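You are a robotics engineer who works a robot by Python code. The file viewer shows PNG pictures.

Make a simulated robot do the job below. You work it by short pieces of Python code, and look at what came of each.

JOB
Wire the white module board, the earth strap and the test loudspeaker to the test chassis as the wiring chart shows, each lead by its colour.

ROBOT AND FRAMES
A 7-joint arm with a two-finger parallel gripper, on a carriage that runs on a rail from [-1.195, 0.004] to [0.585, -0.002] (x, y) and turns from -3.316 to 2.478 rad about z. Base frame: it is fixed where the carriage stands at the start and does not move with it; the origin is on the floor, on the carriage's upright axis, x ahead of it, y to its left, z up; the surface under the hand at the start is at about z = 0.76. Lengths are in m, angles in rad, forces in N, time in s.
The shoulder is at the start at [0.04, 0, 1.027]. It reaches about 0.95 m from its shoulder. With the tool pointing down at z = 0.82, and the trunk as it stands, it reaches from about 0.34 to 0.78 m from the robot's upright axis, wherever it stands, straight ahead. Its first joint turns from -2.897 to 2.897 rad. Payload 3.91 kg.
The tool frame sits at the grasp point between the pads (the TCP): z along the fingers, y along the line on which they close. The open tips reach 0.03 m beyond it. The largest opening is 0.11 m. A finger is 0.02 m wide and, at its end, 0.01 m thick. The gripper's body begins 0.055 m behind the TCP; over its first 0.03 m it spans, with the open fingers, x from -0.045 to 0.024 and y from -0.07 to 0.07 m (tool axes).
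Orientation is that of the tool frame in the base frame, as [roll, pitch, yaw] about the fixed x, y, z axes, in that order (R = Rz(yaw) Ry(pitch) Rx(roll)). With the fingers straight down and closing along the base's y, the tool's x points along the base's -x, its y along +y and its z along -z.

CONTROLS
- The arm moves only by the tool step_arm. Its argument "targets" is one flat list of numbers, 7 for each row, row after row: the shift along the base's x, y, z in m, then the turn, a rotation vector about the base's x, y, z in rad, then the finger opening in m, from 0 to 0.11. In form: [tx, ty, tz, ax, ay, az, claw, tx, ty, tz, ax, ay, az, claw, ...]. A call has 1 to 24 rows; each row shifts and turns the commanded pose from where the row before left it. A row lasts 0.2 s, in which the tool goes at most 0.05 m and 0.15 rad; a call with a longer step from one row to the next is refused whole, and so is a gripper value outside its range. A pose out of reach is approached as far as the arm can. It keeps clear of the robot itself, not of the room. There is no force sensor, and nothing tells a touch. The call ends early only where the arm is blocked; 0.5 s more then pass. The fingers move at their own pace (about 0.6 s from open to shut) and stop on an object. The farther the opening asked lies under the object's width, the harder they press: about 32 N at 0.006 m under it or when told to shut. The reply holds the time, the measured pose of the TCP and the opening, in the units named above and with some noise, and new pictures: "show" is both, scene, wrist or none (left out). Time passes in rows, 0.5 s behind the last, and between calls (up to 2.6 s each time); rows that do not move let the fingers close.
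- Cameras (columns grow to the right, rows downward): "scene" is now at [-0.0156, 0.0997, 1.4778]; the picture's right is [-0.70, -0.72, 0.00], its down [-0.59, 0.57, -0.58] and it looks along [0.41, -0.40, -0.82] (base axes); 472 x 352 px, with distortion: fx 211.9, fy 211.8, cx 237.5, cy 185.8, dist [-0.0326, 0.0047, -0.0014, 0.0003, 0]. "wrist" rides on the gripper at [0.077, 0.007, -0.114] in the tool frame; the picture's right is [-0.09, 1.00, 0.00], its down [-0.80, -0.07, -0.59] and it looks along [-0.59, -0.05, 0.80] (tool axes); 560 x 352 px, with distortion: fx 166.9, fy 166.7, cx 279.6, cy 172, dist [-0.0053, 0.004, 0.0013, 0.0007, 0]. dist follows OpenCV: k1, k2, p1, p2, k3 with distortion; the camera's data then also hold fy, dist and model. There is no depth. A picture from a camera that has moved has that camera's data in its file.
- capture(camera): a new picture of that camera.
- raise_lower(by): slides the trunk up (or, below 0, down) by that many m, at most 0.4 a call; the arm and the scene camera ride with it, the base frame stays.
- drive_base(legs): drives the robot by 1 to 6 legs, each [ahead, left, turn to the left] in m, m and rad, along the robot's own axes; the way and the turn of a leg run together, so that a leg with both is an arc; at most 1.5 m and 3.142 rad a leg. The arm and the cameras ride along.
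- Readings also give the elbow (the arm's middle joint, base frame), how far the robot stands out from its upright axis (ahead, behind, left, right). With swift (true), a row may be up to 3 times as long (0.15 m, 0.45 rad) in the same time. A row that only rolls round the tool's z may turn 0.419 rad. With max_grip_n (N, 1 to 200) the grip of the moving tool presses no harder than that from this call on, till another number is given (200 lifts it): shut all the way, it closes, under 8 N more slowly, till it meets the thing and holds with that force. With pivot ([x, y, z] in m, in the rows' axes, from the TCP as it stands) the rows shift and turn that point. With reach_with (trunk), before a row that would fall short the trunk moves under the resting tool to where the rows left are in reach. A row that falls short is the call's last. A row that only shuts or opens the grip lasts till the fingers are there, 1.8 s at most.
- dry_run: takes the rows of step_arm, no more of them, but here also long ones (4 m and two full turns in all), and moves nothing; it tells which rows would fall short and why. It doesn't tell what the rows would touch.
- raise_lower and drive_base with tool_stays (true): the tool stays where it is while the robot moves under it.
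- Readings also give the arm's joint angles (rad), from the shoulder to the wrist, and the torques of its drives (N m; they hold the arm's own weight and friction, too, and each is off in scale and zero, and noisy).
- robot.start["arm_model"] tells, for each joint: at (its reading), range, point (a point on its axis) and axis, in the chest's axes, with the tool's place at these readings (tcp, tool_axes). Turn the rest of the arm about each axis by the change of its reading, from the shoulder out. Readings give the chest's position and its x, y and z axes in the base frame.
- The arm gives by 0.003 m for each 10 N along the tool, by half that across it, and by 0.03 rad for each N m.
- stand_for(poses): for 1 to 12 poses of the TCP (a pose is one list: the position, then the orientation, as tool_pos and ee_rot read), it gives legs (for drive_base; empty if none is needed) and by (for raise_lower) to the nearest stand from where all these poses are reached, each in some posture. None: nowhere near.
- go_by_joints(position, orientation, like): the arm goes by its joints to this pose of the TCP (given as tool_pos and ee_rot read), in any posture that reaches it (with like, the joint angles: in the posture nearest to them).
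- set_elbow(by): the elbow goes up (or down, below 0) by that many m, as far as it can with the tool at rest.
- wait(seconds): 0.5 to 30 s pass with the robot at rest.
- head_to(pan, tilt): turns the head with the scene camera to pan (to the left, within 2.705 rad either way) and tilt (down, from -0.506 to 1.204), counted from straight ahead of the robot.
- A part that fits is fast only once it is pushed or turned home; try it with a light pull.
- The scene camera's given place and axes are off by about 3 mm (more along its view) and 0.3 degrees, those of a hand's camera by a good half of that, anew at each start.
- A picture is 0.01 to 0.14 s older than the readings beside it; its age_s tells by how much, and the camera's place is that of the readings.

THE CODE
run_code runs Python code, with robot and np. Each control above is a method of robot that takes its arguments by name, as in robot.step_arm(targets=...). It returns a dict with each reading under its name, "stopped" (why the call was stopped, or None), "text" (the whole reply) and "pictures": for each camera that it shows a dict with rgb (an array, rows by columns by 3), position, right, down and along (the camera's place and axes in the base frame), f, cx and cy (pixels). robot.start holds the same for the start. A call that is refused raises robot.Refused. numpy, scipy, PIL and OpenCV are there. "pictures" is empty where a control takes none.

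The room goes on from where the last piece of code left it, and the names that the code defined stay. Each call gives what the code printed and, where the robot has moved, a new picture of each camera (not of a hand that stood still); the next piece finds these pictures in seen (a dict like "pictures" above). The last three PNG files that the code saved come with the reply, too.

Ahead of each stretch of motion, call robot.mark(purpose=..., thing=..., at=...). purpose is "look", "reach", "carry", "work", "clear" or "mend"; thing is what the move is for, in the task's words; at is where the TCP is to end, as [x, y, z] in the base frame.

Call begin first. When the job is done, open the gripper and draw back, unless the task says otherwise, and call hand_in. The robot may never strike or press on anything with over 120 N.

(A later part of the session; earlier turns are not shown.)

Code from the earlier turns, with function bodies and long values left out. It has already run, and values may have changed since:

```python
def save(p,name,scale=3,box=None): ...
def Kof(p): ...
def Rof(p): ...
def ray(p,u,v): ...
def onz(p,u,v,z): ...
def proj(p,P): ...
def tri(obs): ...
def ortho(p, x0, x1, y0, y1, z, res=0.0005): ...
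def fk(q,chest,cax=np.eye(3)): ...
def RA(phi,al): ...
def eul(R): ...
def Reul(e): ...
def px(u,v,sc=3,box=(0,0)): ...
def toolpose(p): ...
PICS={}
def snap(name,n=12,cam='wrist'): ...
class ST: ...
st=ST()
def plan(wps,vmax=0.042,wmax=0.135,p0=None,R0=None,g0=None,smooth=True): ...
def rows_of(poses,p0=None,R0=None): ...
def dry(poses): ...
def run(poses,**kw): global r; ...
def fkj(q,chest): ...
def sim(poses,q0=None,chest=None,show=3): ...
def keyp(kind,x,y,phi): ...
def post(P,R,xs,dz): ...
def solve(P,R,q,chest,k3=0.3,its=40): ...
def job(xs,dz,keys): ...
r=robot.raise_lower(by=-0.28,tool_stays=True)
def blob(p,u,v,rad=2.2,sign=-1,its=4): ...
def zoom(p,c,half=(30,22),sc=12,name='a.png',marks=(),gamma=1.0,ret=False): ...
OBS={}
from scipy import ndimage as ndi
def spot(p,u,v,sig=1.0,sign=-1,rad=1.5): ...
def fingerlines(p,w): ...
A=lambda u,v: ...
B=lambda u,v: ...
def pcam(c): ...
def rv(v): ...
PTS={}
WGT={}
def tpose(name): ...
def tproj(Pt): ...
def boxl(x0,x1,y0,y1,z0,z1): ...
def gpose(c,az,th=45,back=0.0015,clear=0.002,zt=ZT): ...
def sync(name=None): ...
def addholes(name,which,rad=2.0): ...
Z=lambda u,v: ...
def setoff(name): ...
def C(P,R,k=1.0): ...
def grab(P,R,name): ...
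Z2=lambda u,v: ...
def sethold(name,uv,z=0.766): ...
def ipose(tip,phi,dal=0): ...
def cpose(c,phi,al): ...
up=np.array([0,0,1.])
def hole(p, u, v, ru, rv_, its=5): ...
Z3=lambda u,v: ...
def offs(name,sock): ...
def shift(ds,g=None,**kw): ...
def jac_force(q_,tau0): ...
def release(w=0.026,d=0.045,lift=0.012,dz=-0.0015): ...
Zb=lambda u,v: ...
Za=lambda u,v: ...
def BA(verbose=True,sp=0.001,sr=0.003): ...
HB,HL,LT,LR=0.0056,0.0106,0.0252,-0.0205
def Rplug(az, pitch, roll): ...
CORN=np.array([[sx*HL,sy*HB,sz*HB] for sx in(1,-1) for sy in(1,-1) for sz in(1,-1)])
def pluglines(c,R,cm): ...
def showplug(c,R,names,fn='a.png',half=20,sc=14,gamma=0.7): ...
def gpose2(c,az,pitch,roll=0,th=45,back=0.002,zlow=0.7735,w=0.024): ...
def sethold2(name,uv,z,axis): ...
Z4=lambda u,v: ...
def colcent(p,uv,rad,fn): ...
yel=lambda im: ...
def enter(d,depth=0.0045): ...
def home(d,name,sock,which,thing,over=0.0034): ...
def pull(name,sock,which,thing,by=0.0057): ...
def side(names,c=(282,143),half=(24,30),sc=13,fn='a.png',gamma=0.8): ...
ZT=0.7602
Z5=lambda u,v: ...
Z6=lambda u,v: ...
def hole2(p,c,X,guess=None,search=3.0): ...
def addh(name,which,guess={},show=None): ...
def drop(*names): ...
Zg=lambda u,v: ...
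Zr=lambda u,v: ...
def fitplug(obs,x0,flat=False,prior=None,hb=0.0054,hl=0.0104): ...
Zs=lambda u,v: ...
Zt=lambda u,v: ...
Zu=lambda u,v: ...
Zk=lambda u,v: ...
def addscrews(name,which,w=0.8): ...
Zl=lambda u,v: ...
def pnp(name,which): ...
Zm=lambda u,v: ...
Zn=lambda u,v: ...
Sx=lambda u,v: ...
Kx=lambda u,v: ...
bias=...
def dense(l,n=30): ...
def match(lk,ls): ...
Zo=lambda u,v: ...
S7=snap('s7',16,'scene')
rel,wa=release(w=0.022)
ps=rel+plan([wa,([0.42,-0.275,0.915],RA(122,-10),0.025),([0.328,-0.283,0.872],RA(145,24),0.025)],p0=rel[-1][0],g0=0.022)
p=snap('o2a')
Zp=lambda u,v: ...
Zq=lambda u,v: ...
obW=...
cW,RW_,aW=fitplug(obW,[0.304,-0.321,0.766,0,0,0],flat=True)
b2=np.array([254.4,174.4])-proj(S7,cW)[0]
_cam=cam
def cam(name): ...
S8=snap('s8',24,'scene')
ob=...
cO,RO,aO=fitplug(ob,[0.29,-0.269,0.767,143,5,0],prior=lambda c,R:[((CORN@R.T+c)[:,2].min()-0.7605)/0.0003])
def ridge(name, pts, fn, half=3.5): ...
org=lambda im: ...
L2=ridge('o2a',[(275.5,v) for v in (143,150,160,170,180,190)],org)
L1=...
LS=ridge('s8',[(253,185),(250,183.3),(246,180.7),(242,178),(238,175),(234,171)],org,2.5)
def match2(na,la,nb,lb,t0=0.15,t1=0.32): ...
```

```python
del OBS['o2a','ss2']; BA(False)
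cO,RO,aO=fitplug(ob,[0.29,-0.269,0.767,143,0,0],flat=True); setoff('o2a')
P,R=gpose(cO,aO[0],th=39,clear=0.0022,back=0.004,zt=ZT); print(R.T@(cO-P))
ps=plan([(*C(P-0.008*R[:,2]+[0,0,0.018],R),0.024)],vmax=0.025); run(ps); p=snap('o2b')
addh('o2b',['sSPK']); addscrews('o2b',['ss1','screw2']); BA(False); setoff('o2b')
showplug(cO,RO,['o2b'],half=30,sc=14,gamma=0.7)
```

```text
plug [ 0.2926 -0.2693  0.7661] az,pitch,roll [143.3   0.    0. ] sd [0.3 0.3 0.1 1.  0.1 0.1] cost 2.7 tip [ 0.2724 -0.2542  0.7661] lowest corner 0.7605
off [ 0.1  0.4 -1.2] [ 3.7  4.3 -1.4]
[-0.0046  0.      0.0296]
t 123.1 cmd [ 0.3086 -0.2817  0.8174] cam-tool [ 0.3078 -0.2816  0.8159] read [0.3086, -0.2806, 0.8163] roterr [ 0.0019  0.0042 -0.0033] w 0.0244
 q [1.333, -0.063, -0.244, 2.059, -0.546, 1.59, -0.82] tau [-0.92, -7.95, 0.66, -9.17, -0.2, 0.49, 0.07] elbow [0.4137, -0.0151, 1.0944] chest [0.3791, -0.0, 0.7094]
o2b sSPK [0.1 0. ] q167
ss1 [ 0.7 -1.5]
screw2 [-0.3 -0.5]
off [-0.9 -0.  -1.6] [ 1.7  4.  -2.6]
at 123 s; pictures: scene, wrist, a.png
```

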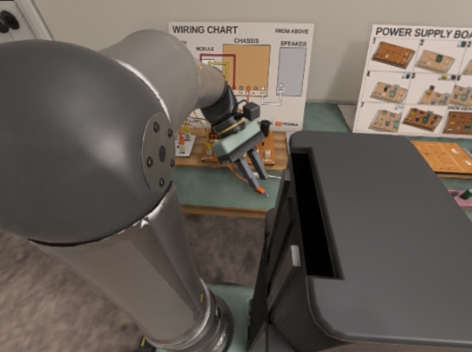

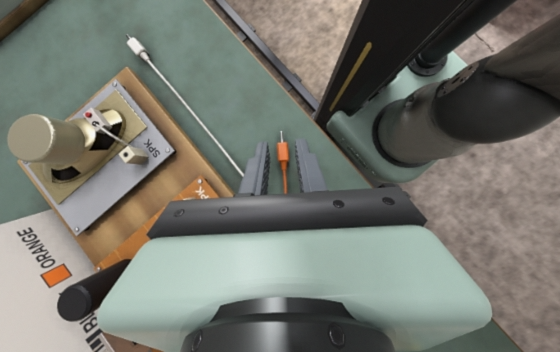

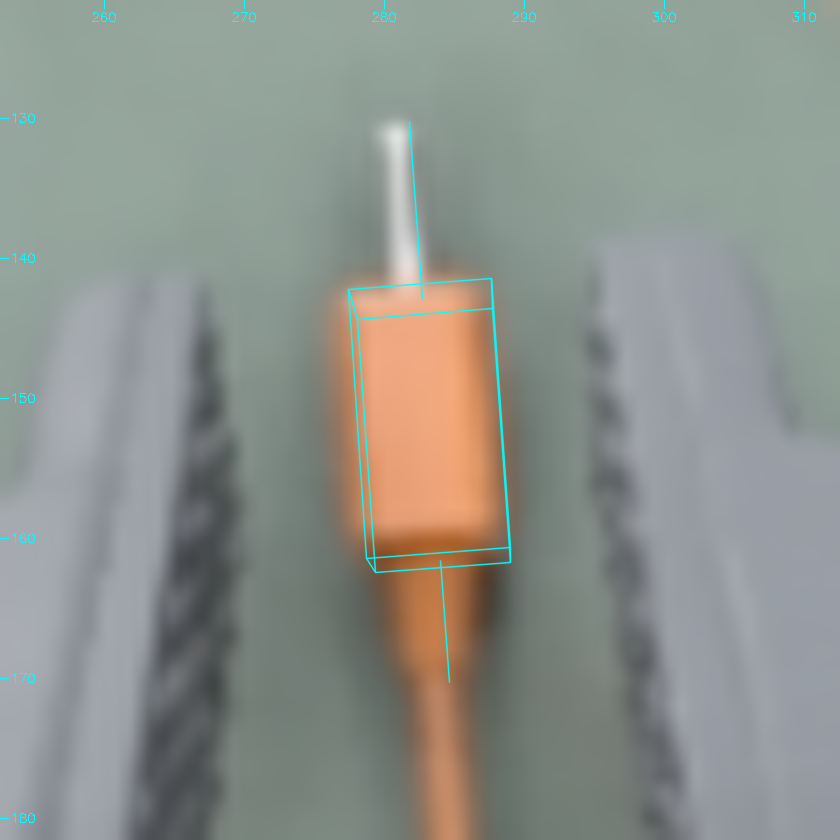

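```python
del ob['s8']; ob['o2b']=[('tip',(280.9,130.3)),('rel',(283.7,170)),('flt',(276.7,142.1)),('frt',(286.8,141.4)),('blt',(278,161)),('brt',(288,160.3))]
cO,RO,aO=fitplug(ob,[0.29,-0.269,0.767,143,0,0],flat=True)
P,R=gpose(cO,aO[0],th=39,clear=0.0022,back=0.004,zt=ZT)
p=grab(P,R,'o2c'); addh('o2c',['sSPK']); addscrews('o2c',['screw2']); BA(False); setoff('o2c')
showplug(cO,RO,['o2c'],half=28,sc=16,gamma=0.7); print(proj(cam('o2c'),cO+RO[:,0]*LT)); zoom(p,(282,148),(28,28),16,'b.png',gamma=0.7)
```

```text
plug [ 0.2922 -0.2696  0.7661] az,pitch,roll [143.2   0.    0. ] sd [0.2 0.2 0.1 0.7 0.1 0.1] cost 5.9 tip [ 0.272  -0.2545  0.7661] lowest corner 0.7605
t 124.4 cmd [ 0.3052 -0.2786  0.7936] cam-tool [ 0.3052 -0.2793  0.7928] read [0.3036, -0.2789, 0.7915] roterr [-0.0013  0.0033 -0.0028] w 0.0108
 q [1.335, -0.047, -0.257, 2.114, -0.548, 1.522, -0.796] tau [-0.68, -7.83, 0.36, -9.19, -0.24, 0.59, 0.05] elbow [0.415, -0.0198, 1.0886] chest [0.3791, -0.0001, 0.7094]
o2c sSPK [-1.1  0.6] q167
screw2 [-0.1  0.1]
off [-0.1 -0.3 -1.2] [-0.9  2.7 -3.8]
[[279.8399 127.052 ]]
b.png box (254, 120) sc 16
at 124 s; pictures: scene, wrist, a.png, b.png
```

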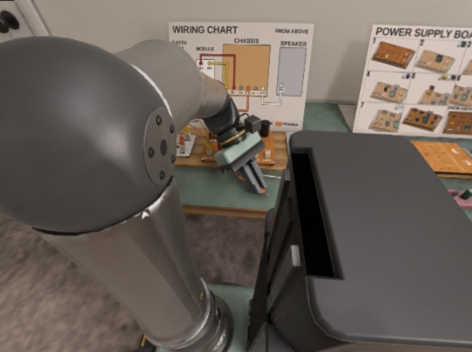

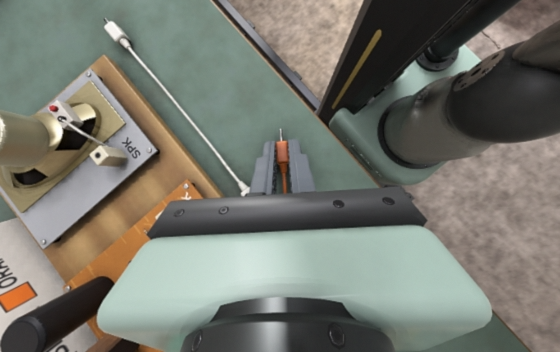

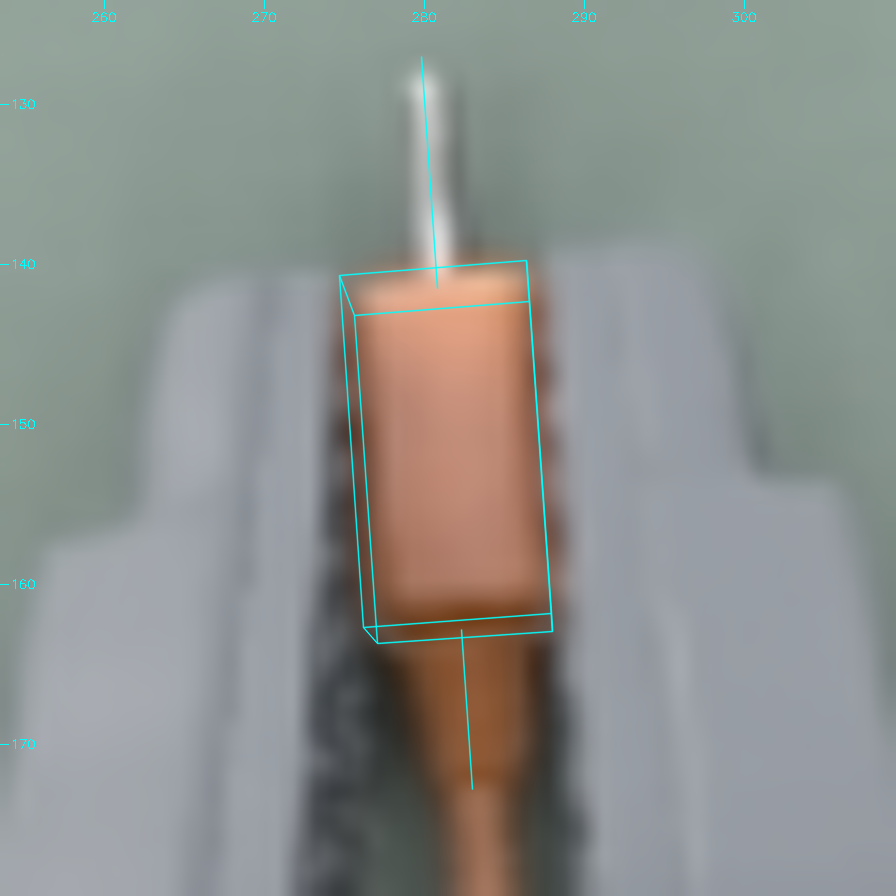

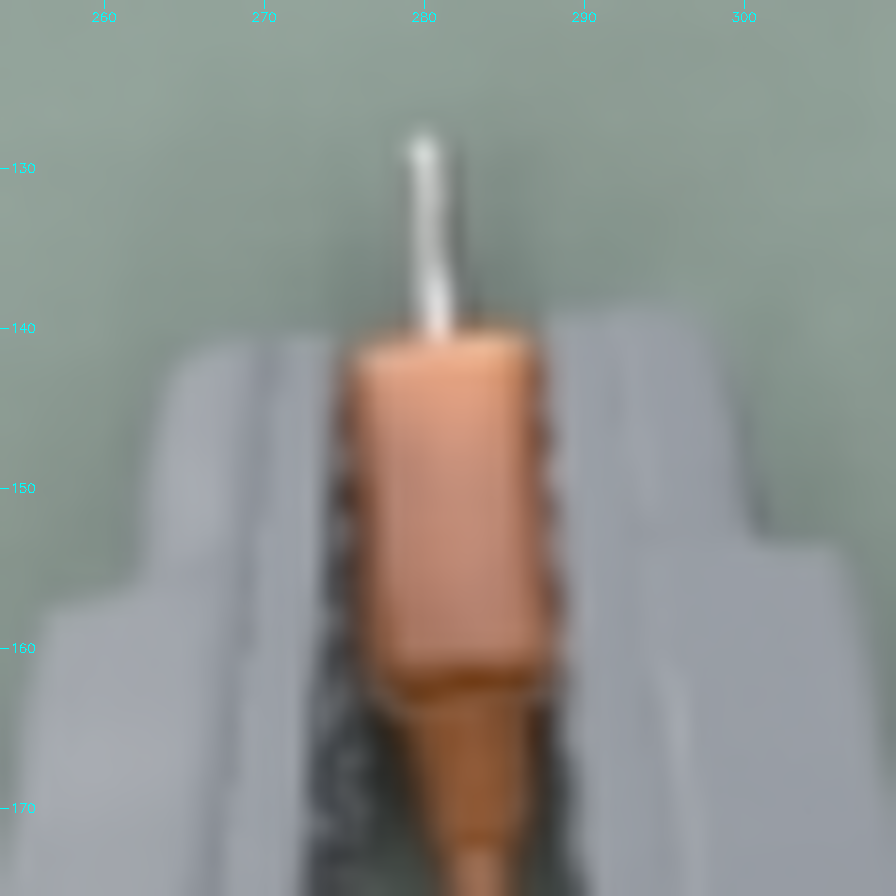

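```python
sethold('o2c',(280.5,127.7),0.7661)
S=PTS['cFB']
wps=[(*cpose([0.293,-0.271,0.795],143,28),0),(*cpose([0.307,-0.298,0.83],132,-15),0),(*cpose([0.331,-0.358,0.837],118,-47),0),(*ipose(S+0.007*up,115),0)]
ps=plan(wps,vmax=0.022,wmax=0.115); sim(ps,show=6); dry(ps)
robot.mark(purpose="carry",thing="orange lead to chassis FB",at=list(map(float,ipose(S-0.0145*up,115)[0])))
run(ps); p=snap('o2d'); zoom(p,(280,125),(130,70),5,'a.png',gamma=0.8)
addh('o2d',['cFB','cAV','cKEY','cSPK'],show='b.png'); addscrews('o2d',['screw','screw2']); BA(False); d=offs('o2d','cFB'); setoff('o2d'); side(['o2c','o2d'],gamma=0.6,fn='c.png')
```

```text
hold {'tip': array([0.0149, 0.0004, 0.0459]), 'ax': array([0.7788, 0.    , 0.6273]), 'uv': array([280.5, 127.7]), 'th': np.float64(38.84901833948001)}
0 [ 1.37 -0.11 -0.27  2.07 -0.49  1.52 -0.87] dq 0.08 wrist [ 0.39 -0.34  0.99] elb [0.41 0.   1.09]
6 [ 1.52 -0.29 -0.39  2.01 -0.03  1.35 -1.1 ] dq 0.09 wrist [ 0.29 -0.27  1.06] elb [0.4  0.07 1.08]
12 [ 1.58 -0.39 -0.51  2.2   0.52  0.96 -1.29] dq 0.11 wrist [ 0.25 -0.21  1.01] elb [0.4  0.11 1.07]
14 [ 1.55 -0.38 -0.51  2.29  0.78  0.76 -1.42] dq 0.13 wrist [ 0.26 -0.21  0.97] elb [0.4  0.11 1.07]
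dry 15 every row is in reach
t 128.5 cmd [ 0.3272 -0.3551  0.8461] cam-tool [ 0.3266 -0.3553  0.844 ] read [0.3266, -0.3578, 0.8437] roterr [ 0.0061 -0.0003 -0.0001] w 0.0107
 q [1.922, -0.319, -0.234, 2.29, 0.927, 0.873, -1.55] tau [-0.64, -5.16, 0.65, -10.5, 0.55, 0.03, 0.02] elbow [0.4396, 0.0814, 1.0838] chest [0.3791, -0.0001, 0.7098]
a.png box (150, 55) sc 5
o2d cFB [0.4 0.3] q26; cAV [0.7 0.1] q35; cKEY [0.7 0.3] q69; cSPK [0.9 0.5] q90
screw [0.6 0.6]
screw2 [0.8 0.8]
tip-socket mm [-1.1  -0.    4.53] along view -0.46 lateral -0.98 axis [ 0.0009  0.0061 -1.    ]
off [-1.1 -0.2 -2.3] [ 6.1 -0.9 -1. ]
at 129 s; pictures: scene, wrist, a.png, b.png, c.png
```

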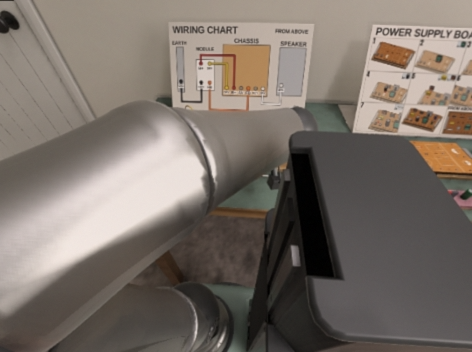

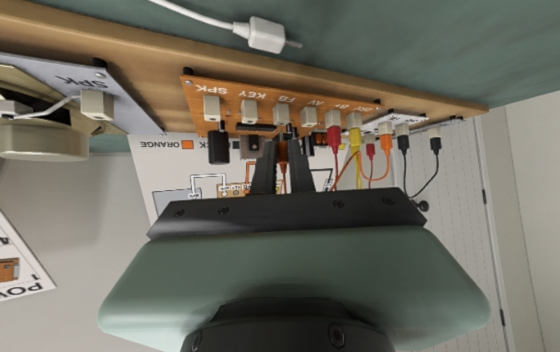

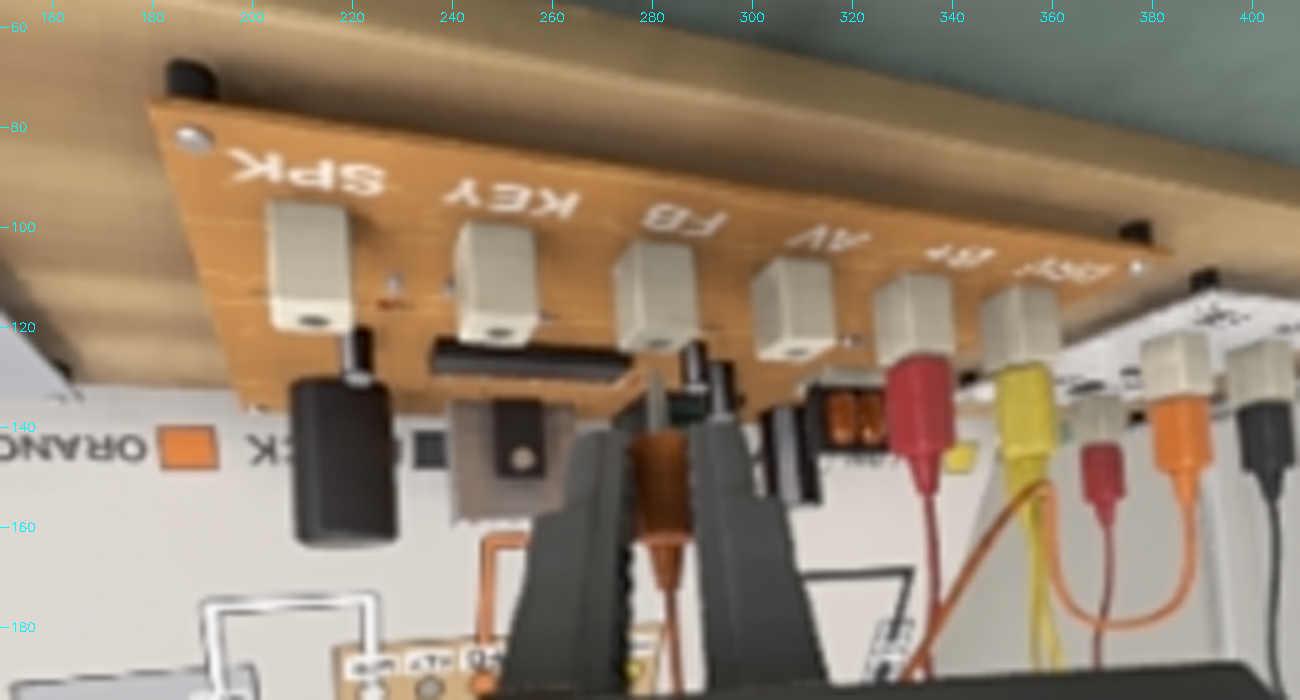

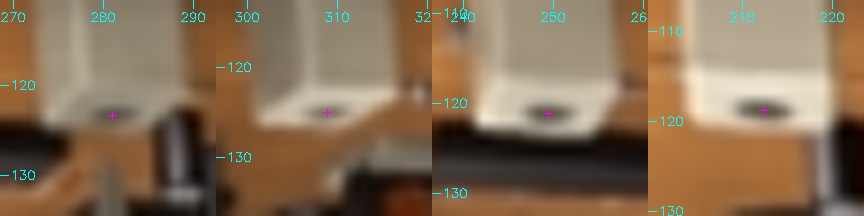

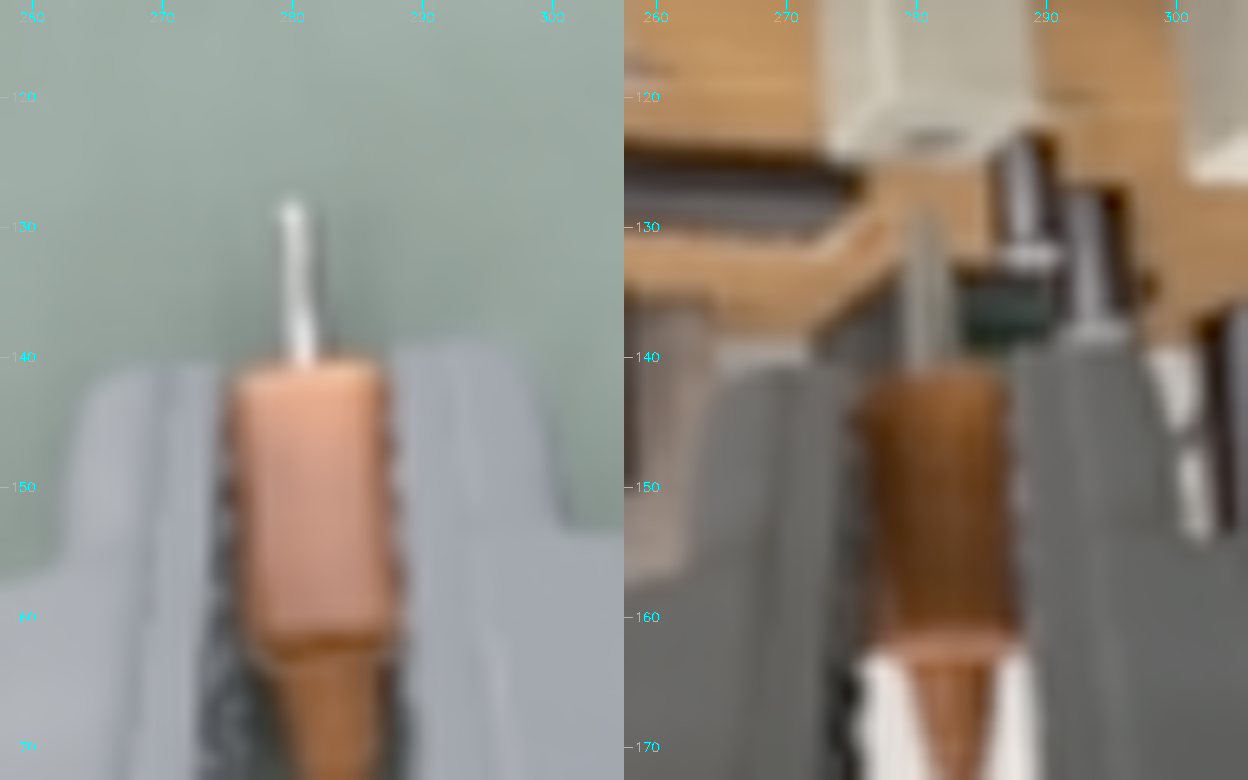

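```python
tau0=r['joint torques']
robot.mark(purpose="work",thing="press orange plug into chassis FB",at=list(map(float,ipose(PTS['cFB']-0.0145*up,115)[0])))
W_=['screw','screw2','cSPK','cKEY']
enter(d,0.005); p=snap('o2e'); pnp('o2e',W_); d=offs('o2e','cFB'); print('F',jac_force(r,tau0)); setoff('o2e'); side(['o2d','o2e'],gamma=0.6)
```

```text
t 129.9 cmd [ 0.3282 -0.3551  0.8365] cam-tool [ 0.3269 -0.3553  0.834 ] read [0.3267, -0.3558, 0.8355] roterr [ 0.0063  0.0026 -0.0007] w 0.0107
 q [1.911, -0.316, -0.243, 2.314, 0.942, 0.853, -1.58] tau [-1.52, -3.46, 1.42, -8.82, 0.5, 0.31, 0.04] elbow [0.4396, 0.0842, 1.0819] chest [0.379, -0.0, 0.7098]
o2e cSPK [-0.1 -0.7] q51; cKEY [-0.6 -0.8] q49
screw [-0.7 -0.3]
screw2 [-0.5 -0.5]
tip-socket mm [-0.16  0.69 -4.47] along view -0.69 lateral 0.14 axis [-0.0026  0.0063 -1.    ]
F [-1.81    1.9501  4.1123]
off [-1.1  0.4 -1.7] [ 6.3  2.7 -0.7]
at 130 s; pictures: scene, wrist, a.png
```

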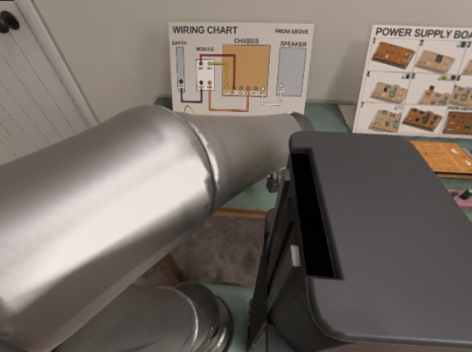

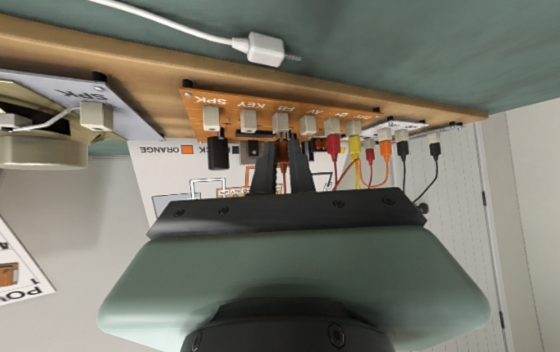

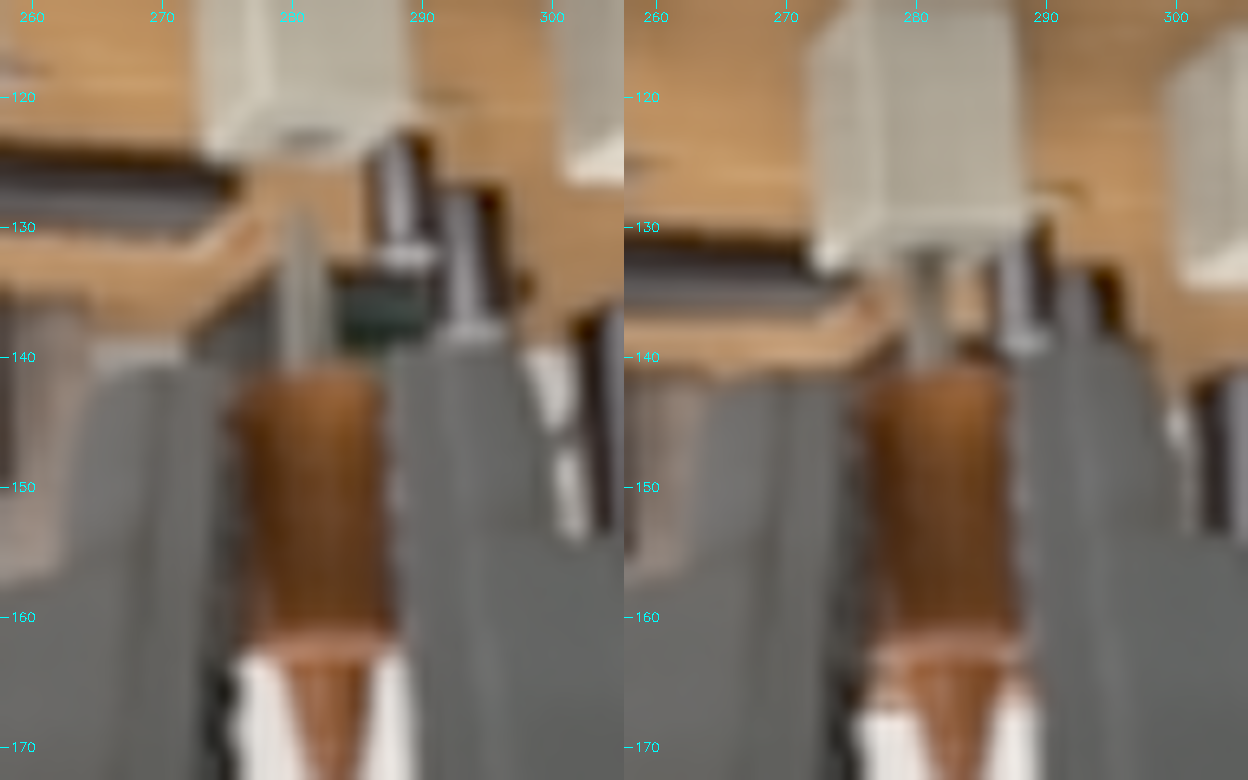

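```python
d,F=home(d,'o2f','cFB',W_,'',over=0.0035)
if d[2]<-0.0138:
    pull('o2g','cFB',W_,'orange plug in chassis FB',by=0.0062); side(['o2f','o2g'],gamma=0.6)
else: side(['o2e','o2f'],gamma=0.6)
```

```text
t 130.9 cmd [ 0.3282 -0.3551  0.823 ] cam-tool [ 0.3258 -0.355   0.8253] read [0.3269, -0.3549, 0.8247] roterr [-0.0041 -0.0004  0.0002] w 0.0107
 q [1.899, -0.307, -0.26, 2.34, 0.976, 0.833, -1.627] tau [-1.48, -0.9, 1.45, -2.23, -0.69, 0.39, 0.08] elbow [0.4386, 0.0782, 1.0838] chest [0.3791, 0.0001, 0.7099]
o2f cSPK [-1.6  0.6] q56; cKEY [-1.6  1.2] q13
screw [-1.2  1. ]
screw2 [-1.7  1.4]
tip-socket mm [ -0.1    0.69 -14.37] along view -0.67 lateral 0.23 axis [-0.0005 -0.0039 -1.    ]
F [-3.52   -5.49   14.4116]
off [-1.2  0.8  1.6] [-3.9  0.5  0.5]
t 131.5 cmd [ 0.3282 -0.3551  0.8292] cam-tool [ 0.3258 -0.3534  0.8257] read [0.327, -0.3554, 0.8251] roterr [ 0.009   0.0021 -0.0021] w 0.0107
 q [1.901, -0.307, -0.251, 2.33, 0.951, 0.834, -1.599] tau [-1.37, -5.16, 2.67, -11.95, 1.06, 0.73, 0.03] elbow [0.4386, 0.0782, 1.0838] chest [0.379, -0.0001, 0.7095]
o2g cSPK [-1.4  0. ] q70; cKEY [-1.1  0.3] q18
screw [0.2 0.9]
screw2 [-2.1  0. ]
tip-socket mm [ -0.43   1.77 -13.93] along view -1.78 lateral 0.34 axis [-0.0034  0.0088 -1.    ]
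F [-2.8099  4.6424 -1.7003]
off [-1.4  1.4 -3.8] [ 8.8  3.4 -2.1]
at 132 s; pictures: scene, wrist, a.png
```

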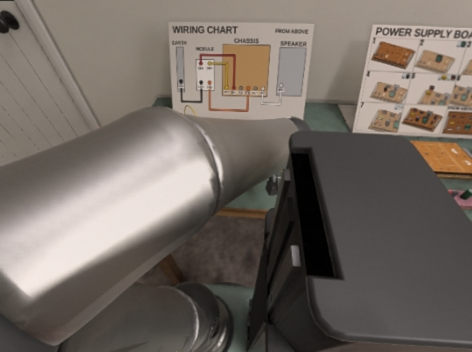

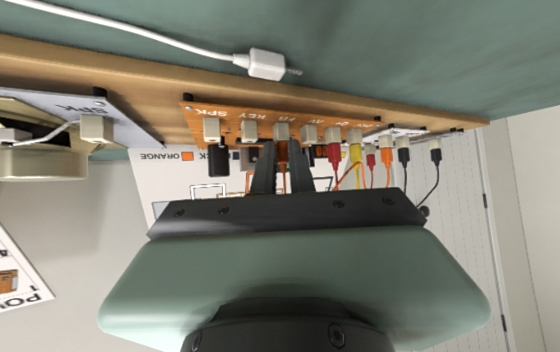

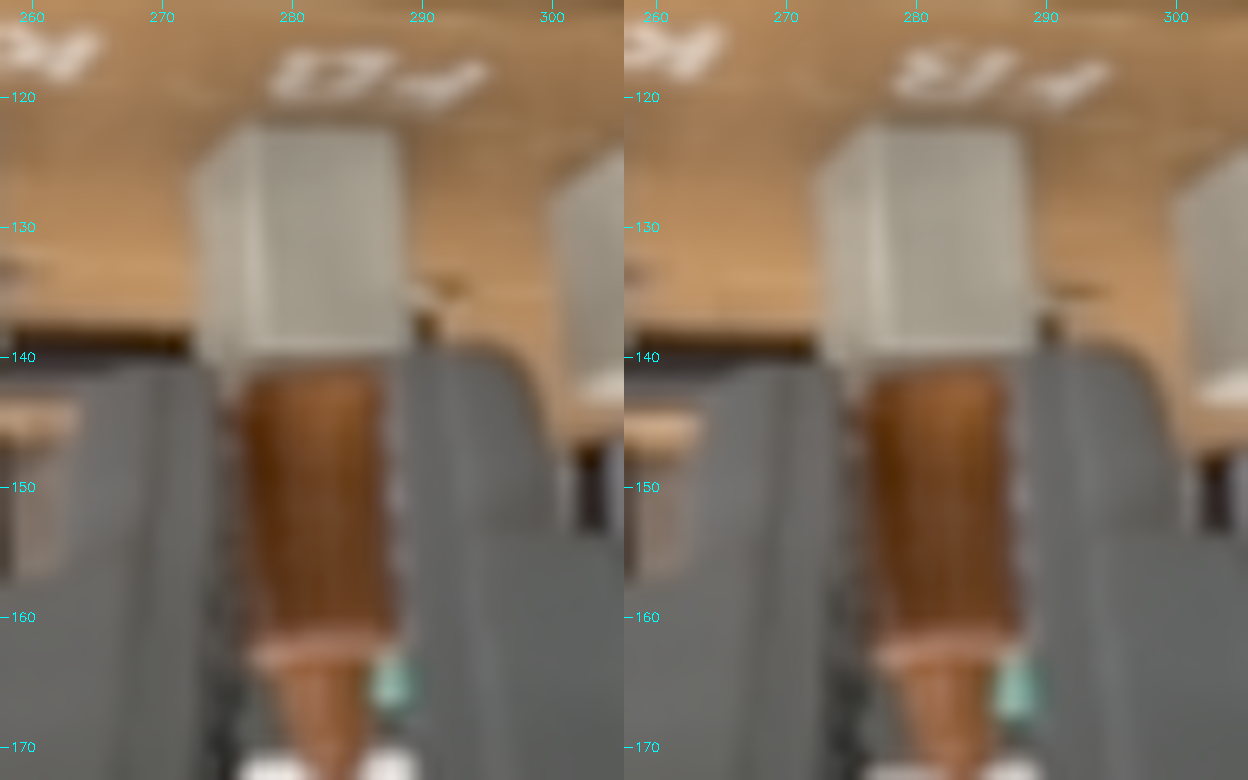

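```python
drop('o2e','o2f','o2g'); BA(False)
print('magnet top',tri([(cam('r2a'),143,133),(cam('r2b'),103.5,191),(cam('o2a'),75.5,116),(cam('w1'),278.7,124.8)]))
print('red tag',tri([(cam('r2a'),*Zr(92,583)),(cam('r2b'),*Zs(144,693)),(cam('w1'),294.5,118)]))
cW,RW_,aW=fitplug(obW,[0.304,-0.321,0.766,0,0,0],flat=True); showplug(cW,RW_,['o2d','r1g'],half=40,sc=9)
cW2,RW2,aW2=fitplug({'r2b':[('tip',Zs(244,184)),('rel',Zs(374,336))],'r2a':[('rel',Zr(324,220))]},[0.08,-0.317,0.766,180,0,0],flat=True)
P,R=gpose(cW,aW[0],clear=0.0024,back=0.002,zt=ZT)
rel,wa=release(w=0.024)
ps=rel+plan([wa,([0.29,-0.30,0.885],RA(62,-8),0.023),([0.288,-0.318,0.85],RA(6,37),0.022),(P+[-0.002,0,0.024],R,0.022,0.025)],p0=rel[-1][0],g0=0.024)
sim(ps,show=5); dry(ps)
```

```text
magnet top (array([ 0.1456, -0.4302,  0.8209]), [array([ 0.7, -0.5]), array([-0.8,  0.6]), array([-0.1, -0.2]), array([-0.2,  0.1])])
red tag (array([ 0.1402, -0.3935,  0.801 ]), [array([0. , 0.3]), array([-0.2,  0.2]), array([ 0.2, -0.2])])
plug [ 0.3066 -0.321   0.7661] az,pitch,roll [-1.3 -0.   0. ] sd [0.3 0.3 0.1 0.6 0.1 0.1] cost 2.9 tip [ 0.3318 -0.3216  0.7661] lowest corner 0.7605
plug [ 0.0776 -0.3186  0.7661] az,pitch,roll [179.1   0.    0. ] sd [0.4 0.4 0.1 1.  0.1 0.1] cost 2.1 tip [ 0.0524 -0.3182  0.7661] lowest corner 0.7605
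0 [ 1.9  -0.31 -0.25  2.33  0.97  0.83 -1.61] dq 0.02 wrist [ 0.26 -0.21  0.96] elb [0.44 0.08 1.08]
5 [ 2.11 -0.42 -0.12  2.22  0.68  0.98 -1.17] dq 0.19 wrist [ 0.26 -0.18  1.02] elb [0.48 0.11 1.07]
10 [ 2.34 -0.36  0.21  2.03  0.24  1.19 -0.34] dq 0.15 wrist [ 0.3  -0.24  1.08] elb [0.49 0.07 1.08]
15 [ 2.38 -0.16  0.29  1.84  0.15  1.52  0.24] dq 0.09 wrist [ 0.26 -0.3   1.09] elb [0.44 0.01 1.09]
20 [2.38 0.02 0.2  1.79 0.37 1.7  0.67] dq 0.08 wrist [ 0.19 -0.33  1.04] elb [ 0.39 -0.04  1.09]
23 [2.4  0.11 0.13 1.91 0.57 1.66 0.78] dq 0.08 wrist [ 0.14 -0.32  0.96] elb [ 0.36 -0.06  1.08]
dry 24 every row is in reach
at 132 s; pictures: scene, wrist, a.png
```

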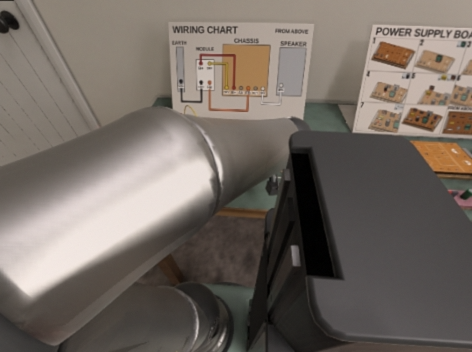

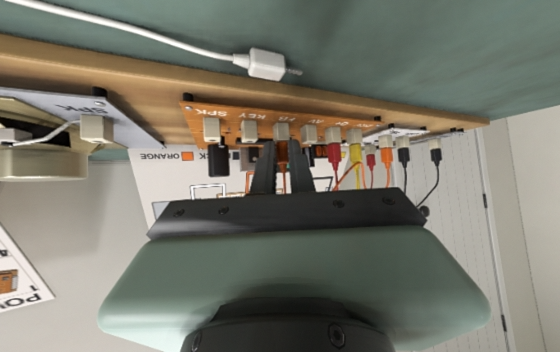

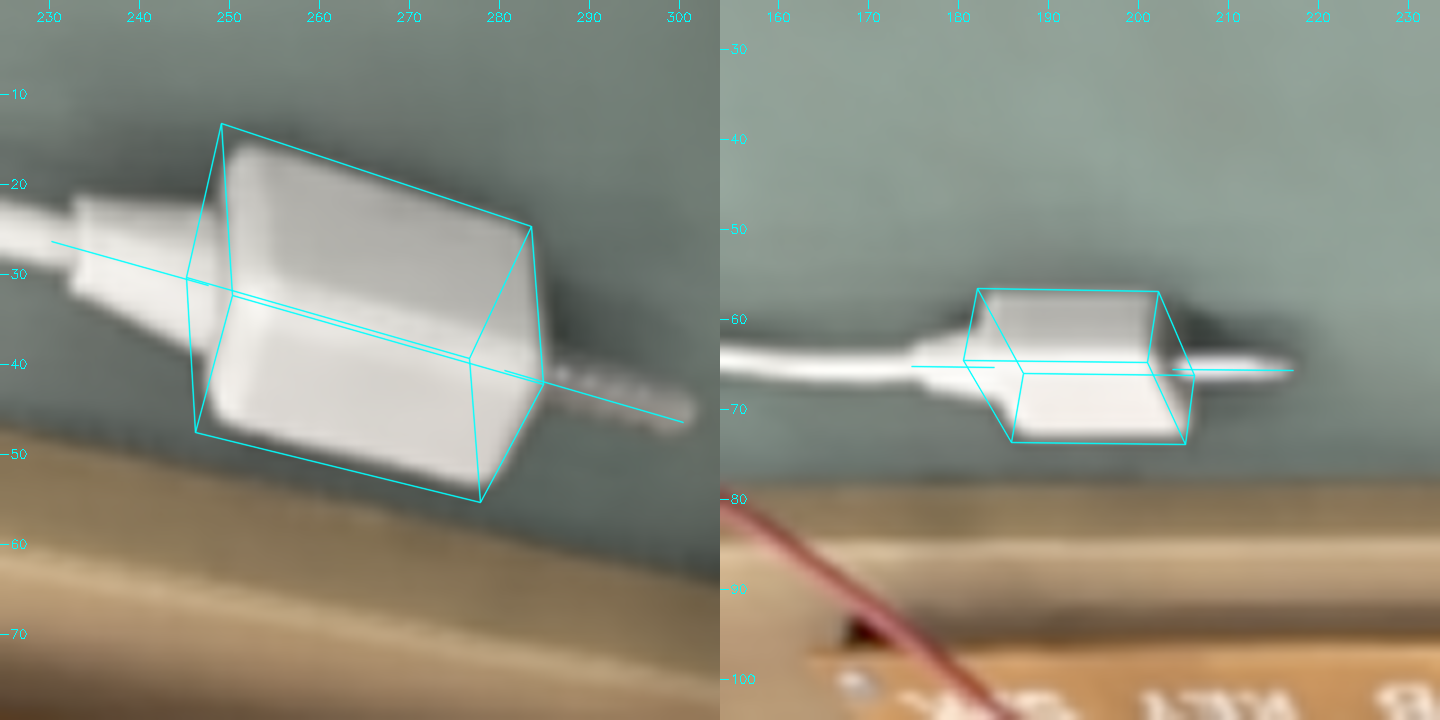

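```python
robot.mark(purpose="clear",thing="orange plug in chassis FB",at=list(map(float,wa[0]))); run(ps[:6]); snap('o2h')
robot.mark(purpose="reach",thing="white lead, chassis-end plug",at=list(map(float,P))); run(ps[6:]); snap('wa1')
print(st)
import inspect
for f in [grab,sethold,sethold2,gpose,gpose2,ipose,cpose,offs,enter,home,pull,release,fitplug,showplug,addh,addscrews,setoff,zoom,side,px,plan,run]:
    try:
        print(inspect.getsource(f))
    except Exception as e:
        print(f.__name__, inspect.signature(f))
```

```text
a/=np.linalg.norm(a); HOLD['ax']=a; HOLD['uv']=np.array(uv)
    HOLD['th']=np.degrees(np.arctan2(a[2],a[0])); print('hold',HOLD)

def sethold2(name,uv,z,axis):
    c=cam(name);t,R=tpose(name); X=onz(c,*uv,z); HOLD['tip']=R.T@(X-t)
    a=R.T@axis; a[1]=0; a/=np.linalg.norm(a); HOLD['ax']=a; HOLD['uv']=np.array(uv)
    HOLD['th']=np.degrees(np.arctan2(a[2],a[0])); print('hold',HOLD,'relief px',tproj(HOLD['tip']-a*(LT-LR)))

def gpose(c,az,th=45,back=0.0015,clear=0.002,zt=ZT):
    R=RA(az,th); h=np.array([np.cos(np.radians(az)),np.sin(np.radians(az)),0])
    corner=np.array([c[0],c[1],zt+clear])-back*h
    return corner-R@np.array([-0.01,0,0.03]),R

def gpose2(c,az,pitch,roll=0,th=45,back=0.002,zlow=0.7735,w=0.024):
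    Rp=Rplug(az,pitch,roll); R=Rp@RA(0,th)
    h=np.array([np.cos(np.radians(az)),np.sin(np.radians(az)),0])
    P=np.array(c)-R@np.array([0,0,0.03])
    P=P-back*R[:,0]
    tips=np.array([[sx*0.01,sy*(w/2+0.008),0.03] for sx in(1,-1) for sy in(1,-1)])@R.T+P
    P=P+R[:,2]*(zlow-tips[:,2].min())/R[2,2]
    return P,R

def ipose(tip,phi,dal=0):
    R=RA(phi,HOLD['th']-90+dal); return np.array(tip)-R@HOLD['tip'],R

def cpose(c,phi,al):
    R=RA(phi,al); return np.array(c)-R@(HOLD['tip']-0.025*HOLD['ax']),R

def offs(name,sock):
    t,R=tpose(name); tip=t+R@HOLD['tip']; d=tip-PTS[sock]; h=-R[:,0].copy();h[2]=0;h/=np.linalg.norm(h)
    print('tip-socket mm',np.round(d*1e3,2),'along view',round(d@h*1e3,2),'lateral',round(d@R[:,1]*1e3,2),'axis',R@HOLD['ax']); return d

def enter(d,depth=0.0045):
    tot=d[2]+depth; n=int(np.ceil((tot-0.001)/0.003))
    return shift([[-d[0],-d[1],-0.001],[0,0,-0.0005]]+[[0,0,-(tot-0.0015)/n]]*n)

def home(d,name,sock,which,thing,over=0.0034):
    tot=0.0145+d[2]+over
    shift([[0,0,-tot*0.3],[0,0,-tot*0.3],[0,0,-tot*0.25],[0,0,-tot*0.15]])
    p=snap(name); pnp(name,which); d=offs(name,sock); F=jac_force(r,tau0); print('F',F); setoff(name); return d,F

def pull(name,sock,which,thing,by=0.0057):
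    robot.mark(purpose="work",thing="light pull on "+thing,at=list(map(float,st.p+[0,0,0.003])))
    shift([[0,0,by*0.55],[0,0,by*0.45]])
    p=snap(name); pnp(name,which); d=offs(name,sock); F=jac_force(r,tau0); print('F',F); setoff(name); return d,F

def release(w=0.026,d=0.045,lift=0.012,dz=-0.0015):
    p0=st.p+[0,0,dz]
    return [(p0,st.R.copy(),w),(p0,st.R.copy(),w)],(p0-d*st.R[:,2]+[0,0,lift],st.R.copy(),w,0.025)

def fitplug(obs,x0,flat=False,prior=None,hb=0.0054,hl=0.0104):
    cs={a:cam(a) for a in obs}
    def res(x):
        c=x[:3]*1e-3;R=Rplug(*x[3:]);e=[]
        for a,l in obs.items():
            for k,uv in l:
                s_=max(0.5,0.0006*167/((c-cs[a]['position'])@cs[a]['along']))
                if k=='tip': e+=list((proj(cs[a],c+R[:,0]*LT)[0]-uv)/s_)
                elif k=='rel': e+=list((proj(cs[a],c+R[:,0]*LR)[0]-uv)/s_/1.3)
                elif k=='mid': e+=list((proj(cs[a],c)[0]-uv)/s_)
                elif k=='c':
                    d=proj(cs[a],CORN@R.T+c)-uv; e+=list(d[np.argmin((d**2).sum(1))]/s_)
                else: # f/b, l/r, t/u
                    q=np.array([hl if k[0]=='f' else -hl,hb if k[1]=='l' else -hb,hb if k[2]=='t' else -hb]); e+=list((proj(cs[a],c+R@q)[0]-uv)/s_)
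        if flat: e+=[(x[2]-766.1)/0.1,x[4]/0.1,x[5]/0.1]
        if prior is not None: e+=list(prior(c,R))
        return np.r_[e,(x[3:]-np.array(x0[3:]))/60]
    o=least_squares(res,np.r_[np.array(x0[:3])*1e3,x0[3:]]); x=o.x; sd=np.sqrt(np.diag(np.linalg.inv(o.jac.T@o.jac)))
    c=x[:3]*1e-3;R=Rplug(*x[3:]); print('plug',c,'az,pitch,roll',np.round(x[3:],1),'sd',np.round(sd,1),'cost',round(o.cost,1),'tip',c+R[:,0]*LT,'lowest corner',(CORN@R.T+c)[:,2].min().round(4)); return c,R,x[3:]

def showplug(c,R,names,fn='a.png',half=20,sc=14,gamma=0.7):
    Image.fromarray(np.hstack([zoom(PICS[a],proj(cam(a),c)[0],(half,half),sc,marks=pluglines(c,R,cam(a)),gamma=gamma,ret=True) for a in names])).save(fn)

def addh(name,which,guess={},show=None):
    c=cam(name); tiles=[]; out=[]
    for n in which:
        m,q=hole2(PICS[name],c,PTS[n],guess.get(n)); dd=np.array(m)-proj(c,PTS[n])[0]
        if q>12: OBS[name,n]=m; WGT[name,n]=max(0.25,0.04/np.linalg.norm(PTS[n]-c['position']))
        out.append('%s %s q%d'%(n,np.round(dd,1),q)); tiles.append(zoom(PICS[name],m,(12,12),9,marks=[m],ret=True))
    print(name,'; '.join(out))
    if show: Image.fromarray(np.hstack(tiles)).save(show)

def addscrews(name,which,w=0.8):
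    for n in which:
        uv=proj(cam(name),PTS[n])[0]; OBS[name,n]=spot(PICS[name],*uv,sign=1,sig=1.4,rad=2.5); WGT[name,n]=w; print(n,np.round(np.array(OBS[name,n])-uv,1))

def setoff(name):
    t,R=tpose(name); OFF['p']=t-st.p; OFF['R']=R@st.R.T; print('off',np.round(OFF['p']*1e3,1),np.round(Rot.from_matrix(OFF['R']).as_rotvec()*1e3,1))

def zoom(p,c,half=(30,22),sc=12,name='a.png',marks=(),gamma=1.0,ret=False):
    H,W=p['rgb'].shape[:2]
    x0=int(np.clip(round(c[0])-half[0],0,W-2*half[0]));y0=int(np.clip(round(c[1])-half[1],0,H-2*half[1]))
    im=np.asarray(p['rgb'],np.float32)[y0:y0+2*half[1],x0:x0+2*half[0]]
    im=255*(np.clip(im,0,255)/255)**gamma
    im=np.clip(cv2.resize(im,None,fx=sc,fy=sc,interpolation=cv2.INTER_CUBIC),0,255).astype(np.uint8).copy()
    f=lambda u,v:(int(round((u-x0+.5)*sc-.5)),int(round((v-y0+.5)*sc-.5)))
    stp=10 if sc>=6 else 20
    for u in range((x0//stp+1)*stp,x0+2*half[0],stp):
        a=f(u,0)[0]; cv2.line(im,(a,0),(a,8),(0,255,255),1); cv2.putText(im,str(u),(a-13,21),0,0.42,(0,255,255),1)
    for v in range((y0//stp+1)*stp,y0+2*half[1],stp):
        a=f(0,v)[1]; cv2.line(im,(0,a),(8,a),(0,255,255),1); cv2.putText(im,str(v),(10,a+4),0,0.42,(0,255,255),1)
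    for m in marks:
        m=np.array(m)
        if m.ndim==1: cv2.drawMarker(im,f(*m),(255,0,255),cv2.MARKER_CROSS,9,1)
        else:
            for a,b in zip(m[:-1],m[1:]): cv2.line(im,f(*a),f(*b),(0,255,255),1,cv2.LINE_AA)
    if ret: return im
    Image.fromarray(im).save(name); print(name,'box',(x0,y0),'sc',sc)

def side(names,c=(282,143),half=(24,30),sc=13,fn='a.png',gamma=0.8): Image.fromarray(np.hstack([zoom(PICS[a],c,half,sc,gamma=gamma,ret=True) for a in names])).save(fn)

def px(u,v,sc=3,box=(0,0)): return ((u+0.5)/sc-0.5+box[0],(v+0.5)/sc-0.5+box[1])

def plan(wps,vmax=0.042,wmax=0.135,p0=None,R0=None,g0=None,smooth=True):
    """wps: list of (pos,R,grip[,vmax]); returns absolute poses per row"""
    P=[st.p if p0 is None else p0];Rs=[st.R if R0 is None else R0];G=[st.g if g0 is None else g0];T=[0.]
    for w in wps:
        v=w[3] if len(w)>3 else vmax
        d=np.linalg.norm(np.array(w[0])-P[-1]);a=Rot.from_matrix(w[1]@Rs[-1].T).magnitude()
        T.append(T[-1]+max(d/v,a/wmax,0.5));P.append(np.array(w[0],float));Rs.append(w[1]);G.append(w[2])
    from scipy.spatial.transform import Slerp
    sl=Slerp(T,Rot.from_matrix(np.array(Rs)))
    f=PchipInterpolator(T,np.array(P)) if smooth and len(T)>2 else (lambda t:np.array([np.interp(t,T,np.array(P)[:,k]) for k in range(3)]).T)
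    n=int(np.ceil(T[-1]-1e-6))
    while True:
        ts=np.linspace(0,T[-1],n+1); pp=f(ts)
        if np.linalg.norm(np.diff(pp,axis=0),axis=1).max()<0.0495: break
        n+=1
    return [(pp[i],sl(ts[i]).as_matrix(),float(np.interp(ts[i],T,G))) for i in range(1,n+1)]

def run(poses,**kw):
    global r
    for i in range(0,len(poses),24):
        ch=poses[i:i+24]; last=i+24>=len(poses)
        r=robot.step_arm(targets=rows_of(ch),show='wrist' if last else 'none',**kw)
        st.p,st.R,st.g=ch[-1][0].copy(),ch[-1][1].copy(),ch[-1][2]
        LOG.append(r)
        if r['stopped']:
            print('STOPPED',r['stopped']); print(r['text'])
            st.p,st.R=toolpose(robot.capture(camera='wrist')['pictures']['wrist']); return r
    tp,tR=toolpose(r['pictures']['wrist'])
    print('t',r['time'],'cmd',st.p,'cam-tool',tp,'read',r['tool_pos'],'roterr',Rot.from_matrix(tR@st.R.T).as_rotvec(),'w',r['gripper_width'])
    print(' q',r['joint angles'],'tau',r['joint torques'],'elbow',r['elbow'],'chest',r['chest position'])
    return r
at 138 s; pictures: scene, wrist
```

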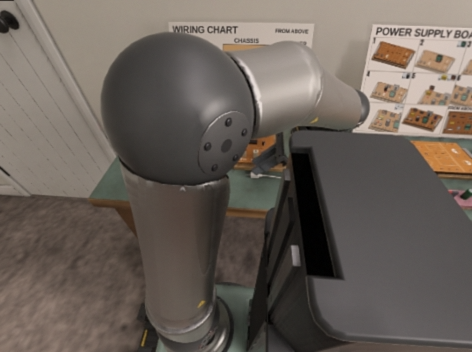

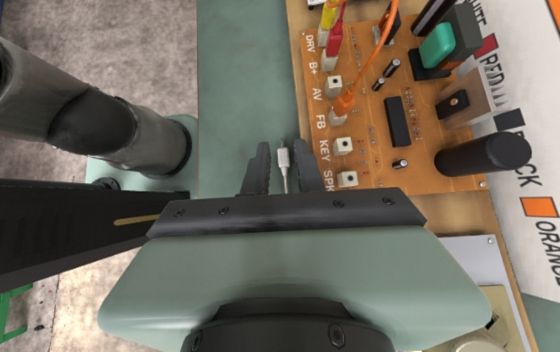

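```python
print(st.p,st.g,P)
addh('wa1',['cSPK','cKEY','cAV'],show='b.png'); addscrews('wa1',['screw2']); BA(False); setoff('wa1')
print(cW,aW)
showplug(cW,Rplug(*aW),['wa1'],half=24,sc=16)
zoom(PICS['wa1'],(283,160),(40,35),12,'c.png')
```

```text
[ 0.2884 -0.3206  0.8149] 0.022 [ 0.2904 -0.3206  0.7909]
wa1 cSPK [-0.1  1. ] q117; cKEY [-0.2  1. ] q143; cAV [-0.4  0.9] q141
screw2 [-1.  -0.7]
off [-0.2  0.6 -0.8] [ 2.  -2.6 -7.8]
[ 0.3066 -0.321   0.7661] [-1.2771 -0.0051  0.    ]
c.png box (243, 125) sc 12
at 138 s; pictures: b.png, a.png, c.png
```

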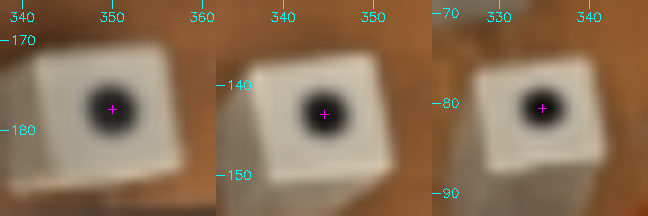

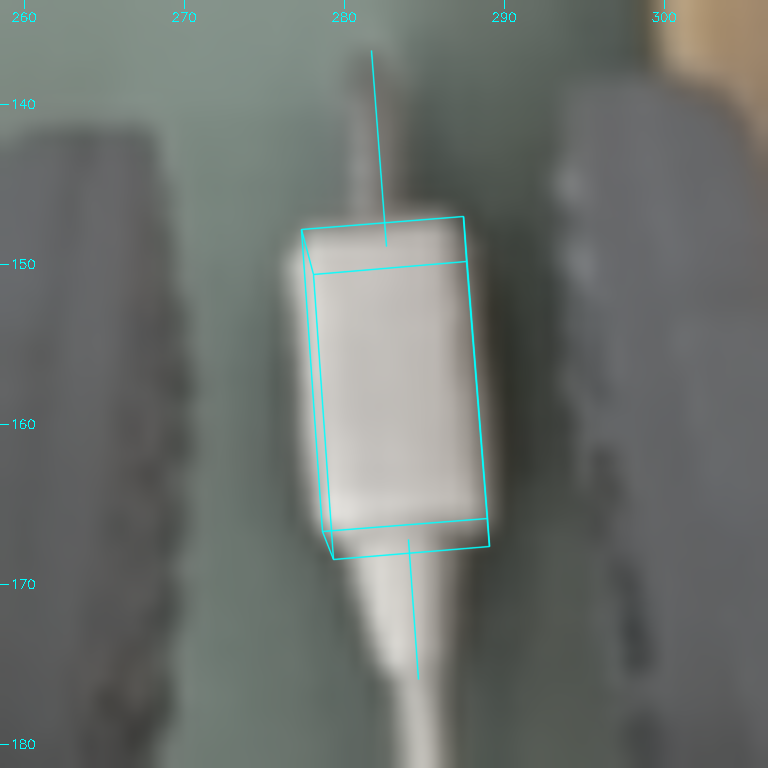

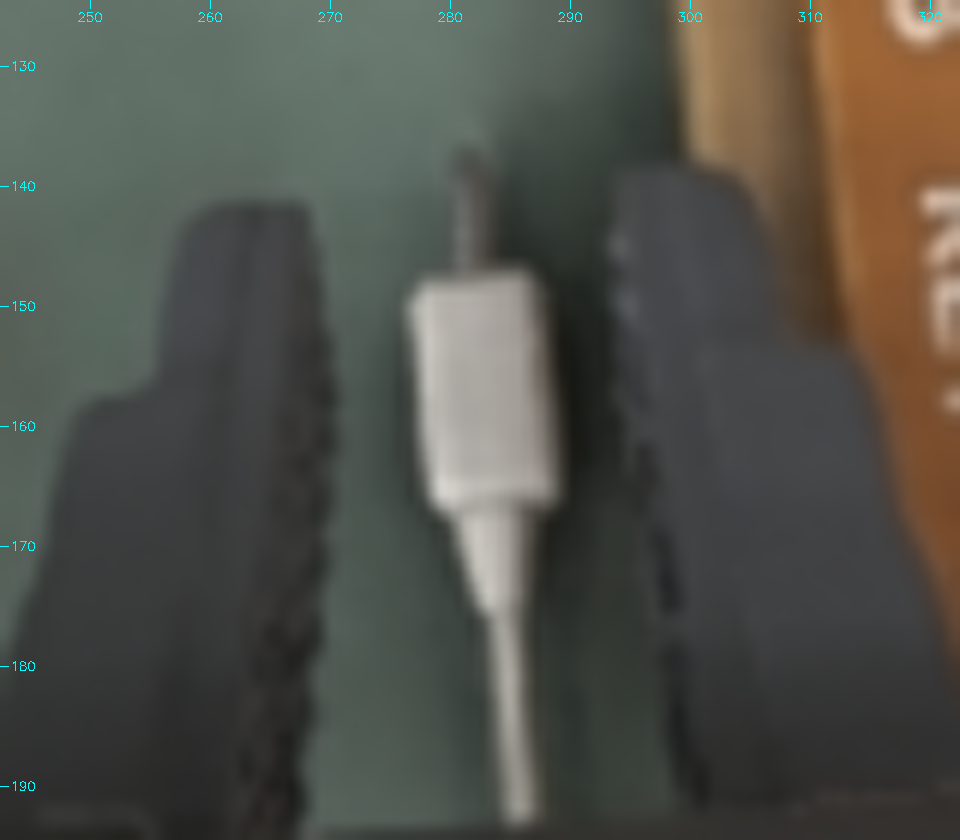

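```python
c=cam('wa1')
cW2,RW2,aW2=fitplug({'wa1':[('tip',(281.6,136.3)),('rel',(284.3,175.8)),('mid',(282.6,157.2))]},[*cW,-1.3,0,0],flat=True)
for uv in [(299,125),(299.8,137)]:
    print(onz(c,*uv,ZT),onz(c,*uv,0.772))
zoom(PICS['wa1'],(300,100),(40,50),9,'c.png',marks=[proj(c,np.array([[x,-0.342,ZT] for x in np.linspace(0.3,0.42,5)])),proj(c,np.array([[x,-0.342,0.772] for x in np.linspace(0.3,0.42,5)]))])
```

```text
plug [ 0.3071 -0.3206  0.7661] az,pitch,roll [-1.7  0.   0. ] sd [0.4 0.4 0.1 1.2 0.1 0.1] cost 0.5 tip [ 0.3323 -0.3213  0.7661] lowest corner 0.7605
[ 0.346  -0.3432  0.7602] [ 0.3408 -0.3421  0.772 ]
[ 0.3311 -0.3426  0.7602] [ 0.3268 -0.3414  0.772 ]
c.png box (260, 50) sc 9
at 138 s; pictures: c.png
```

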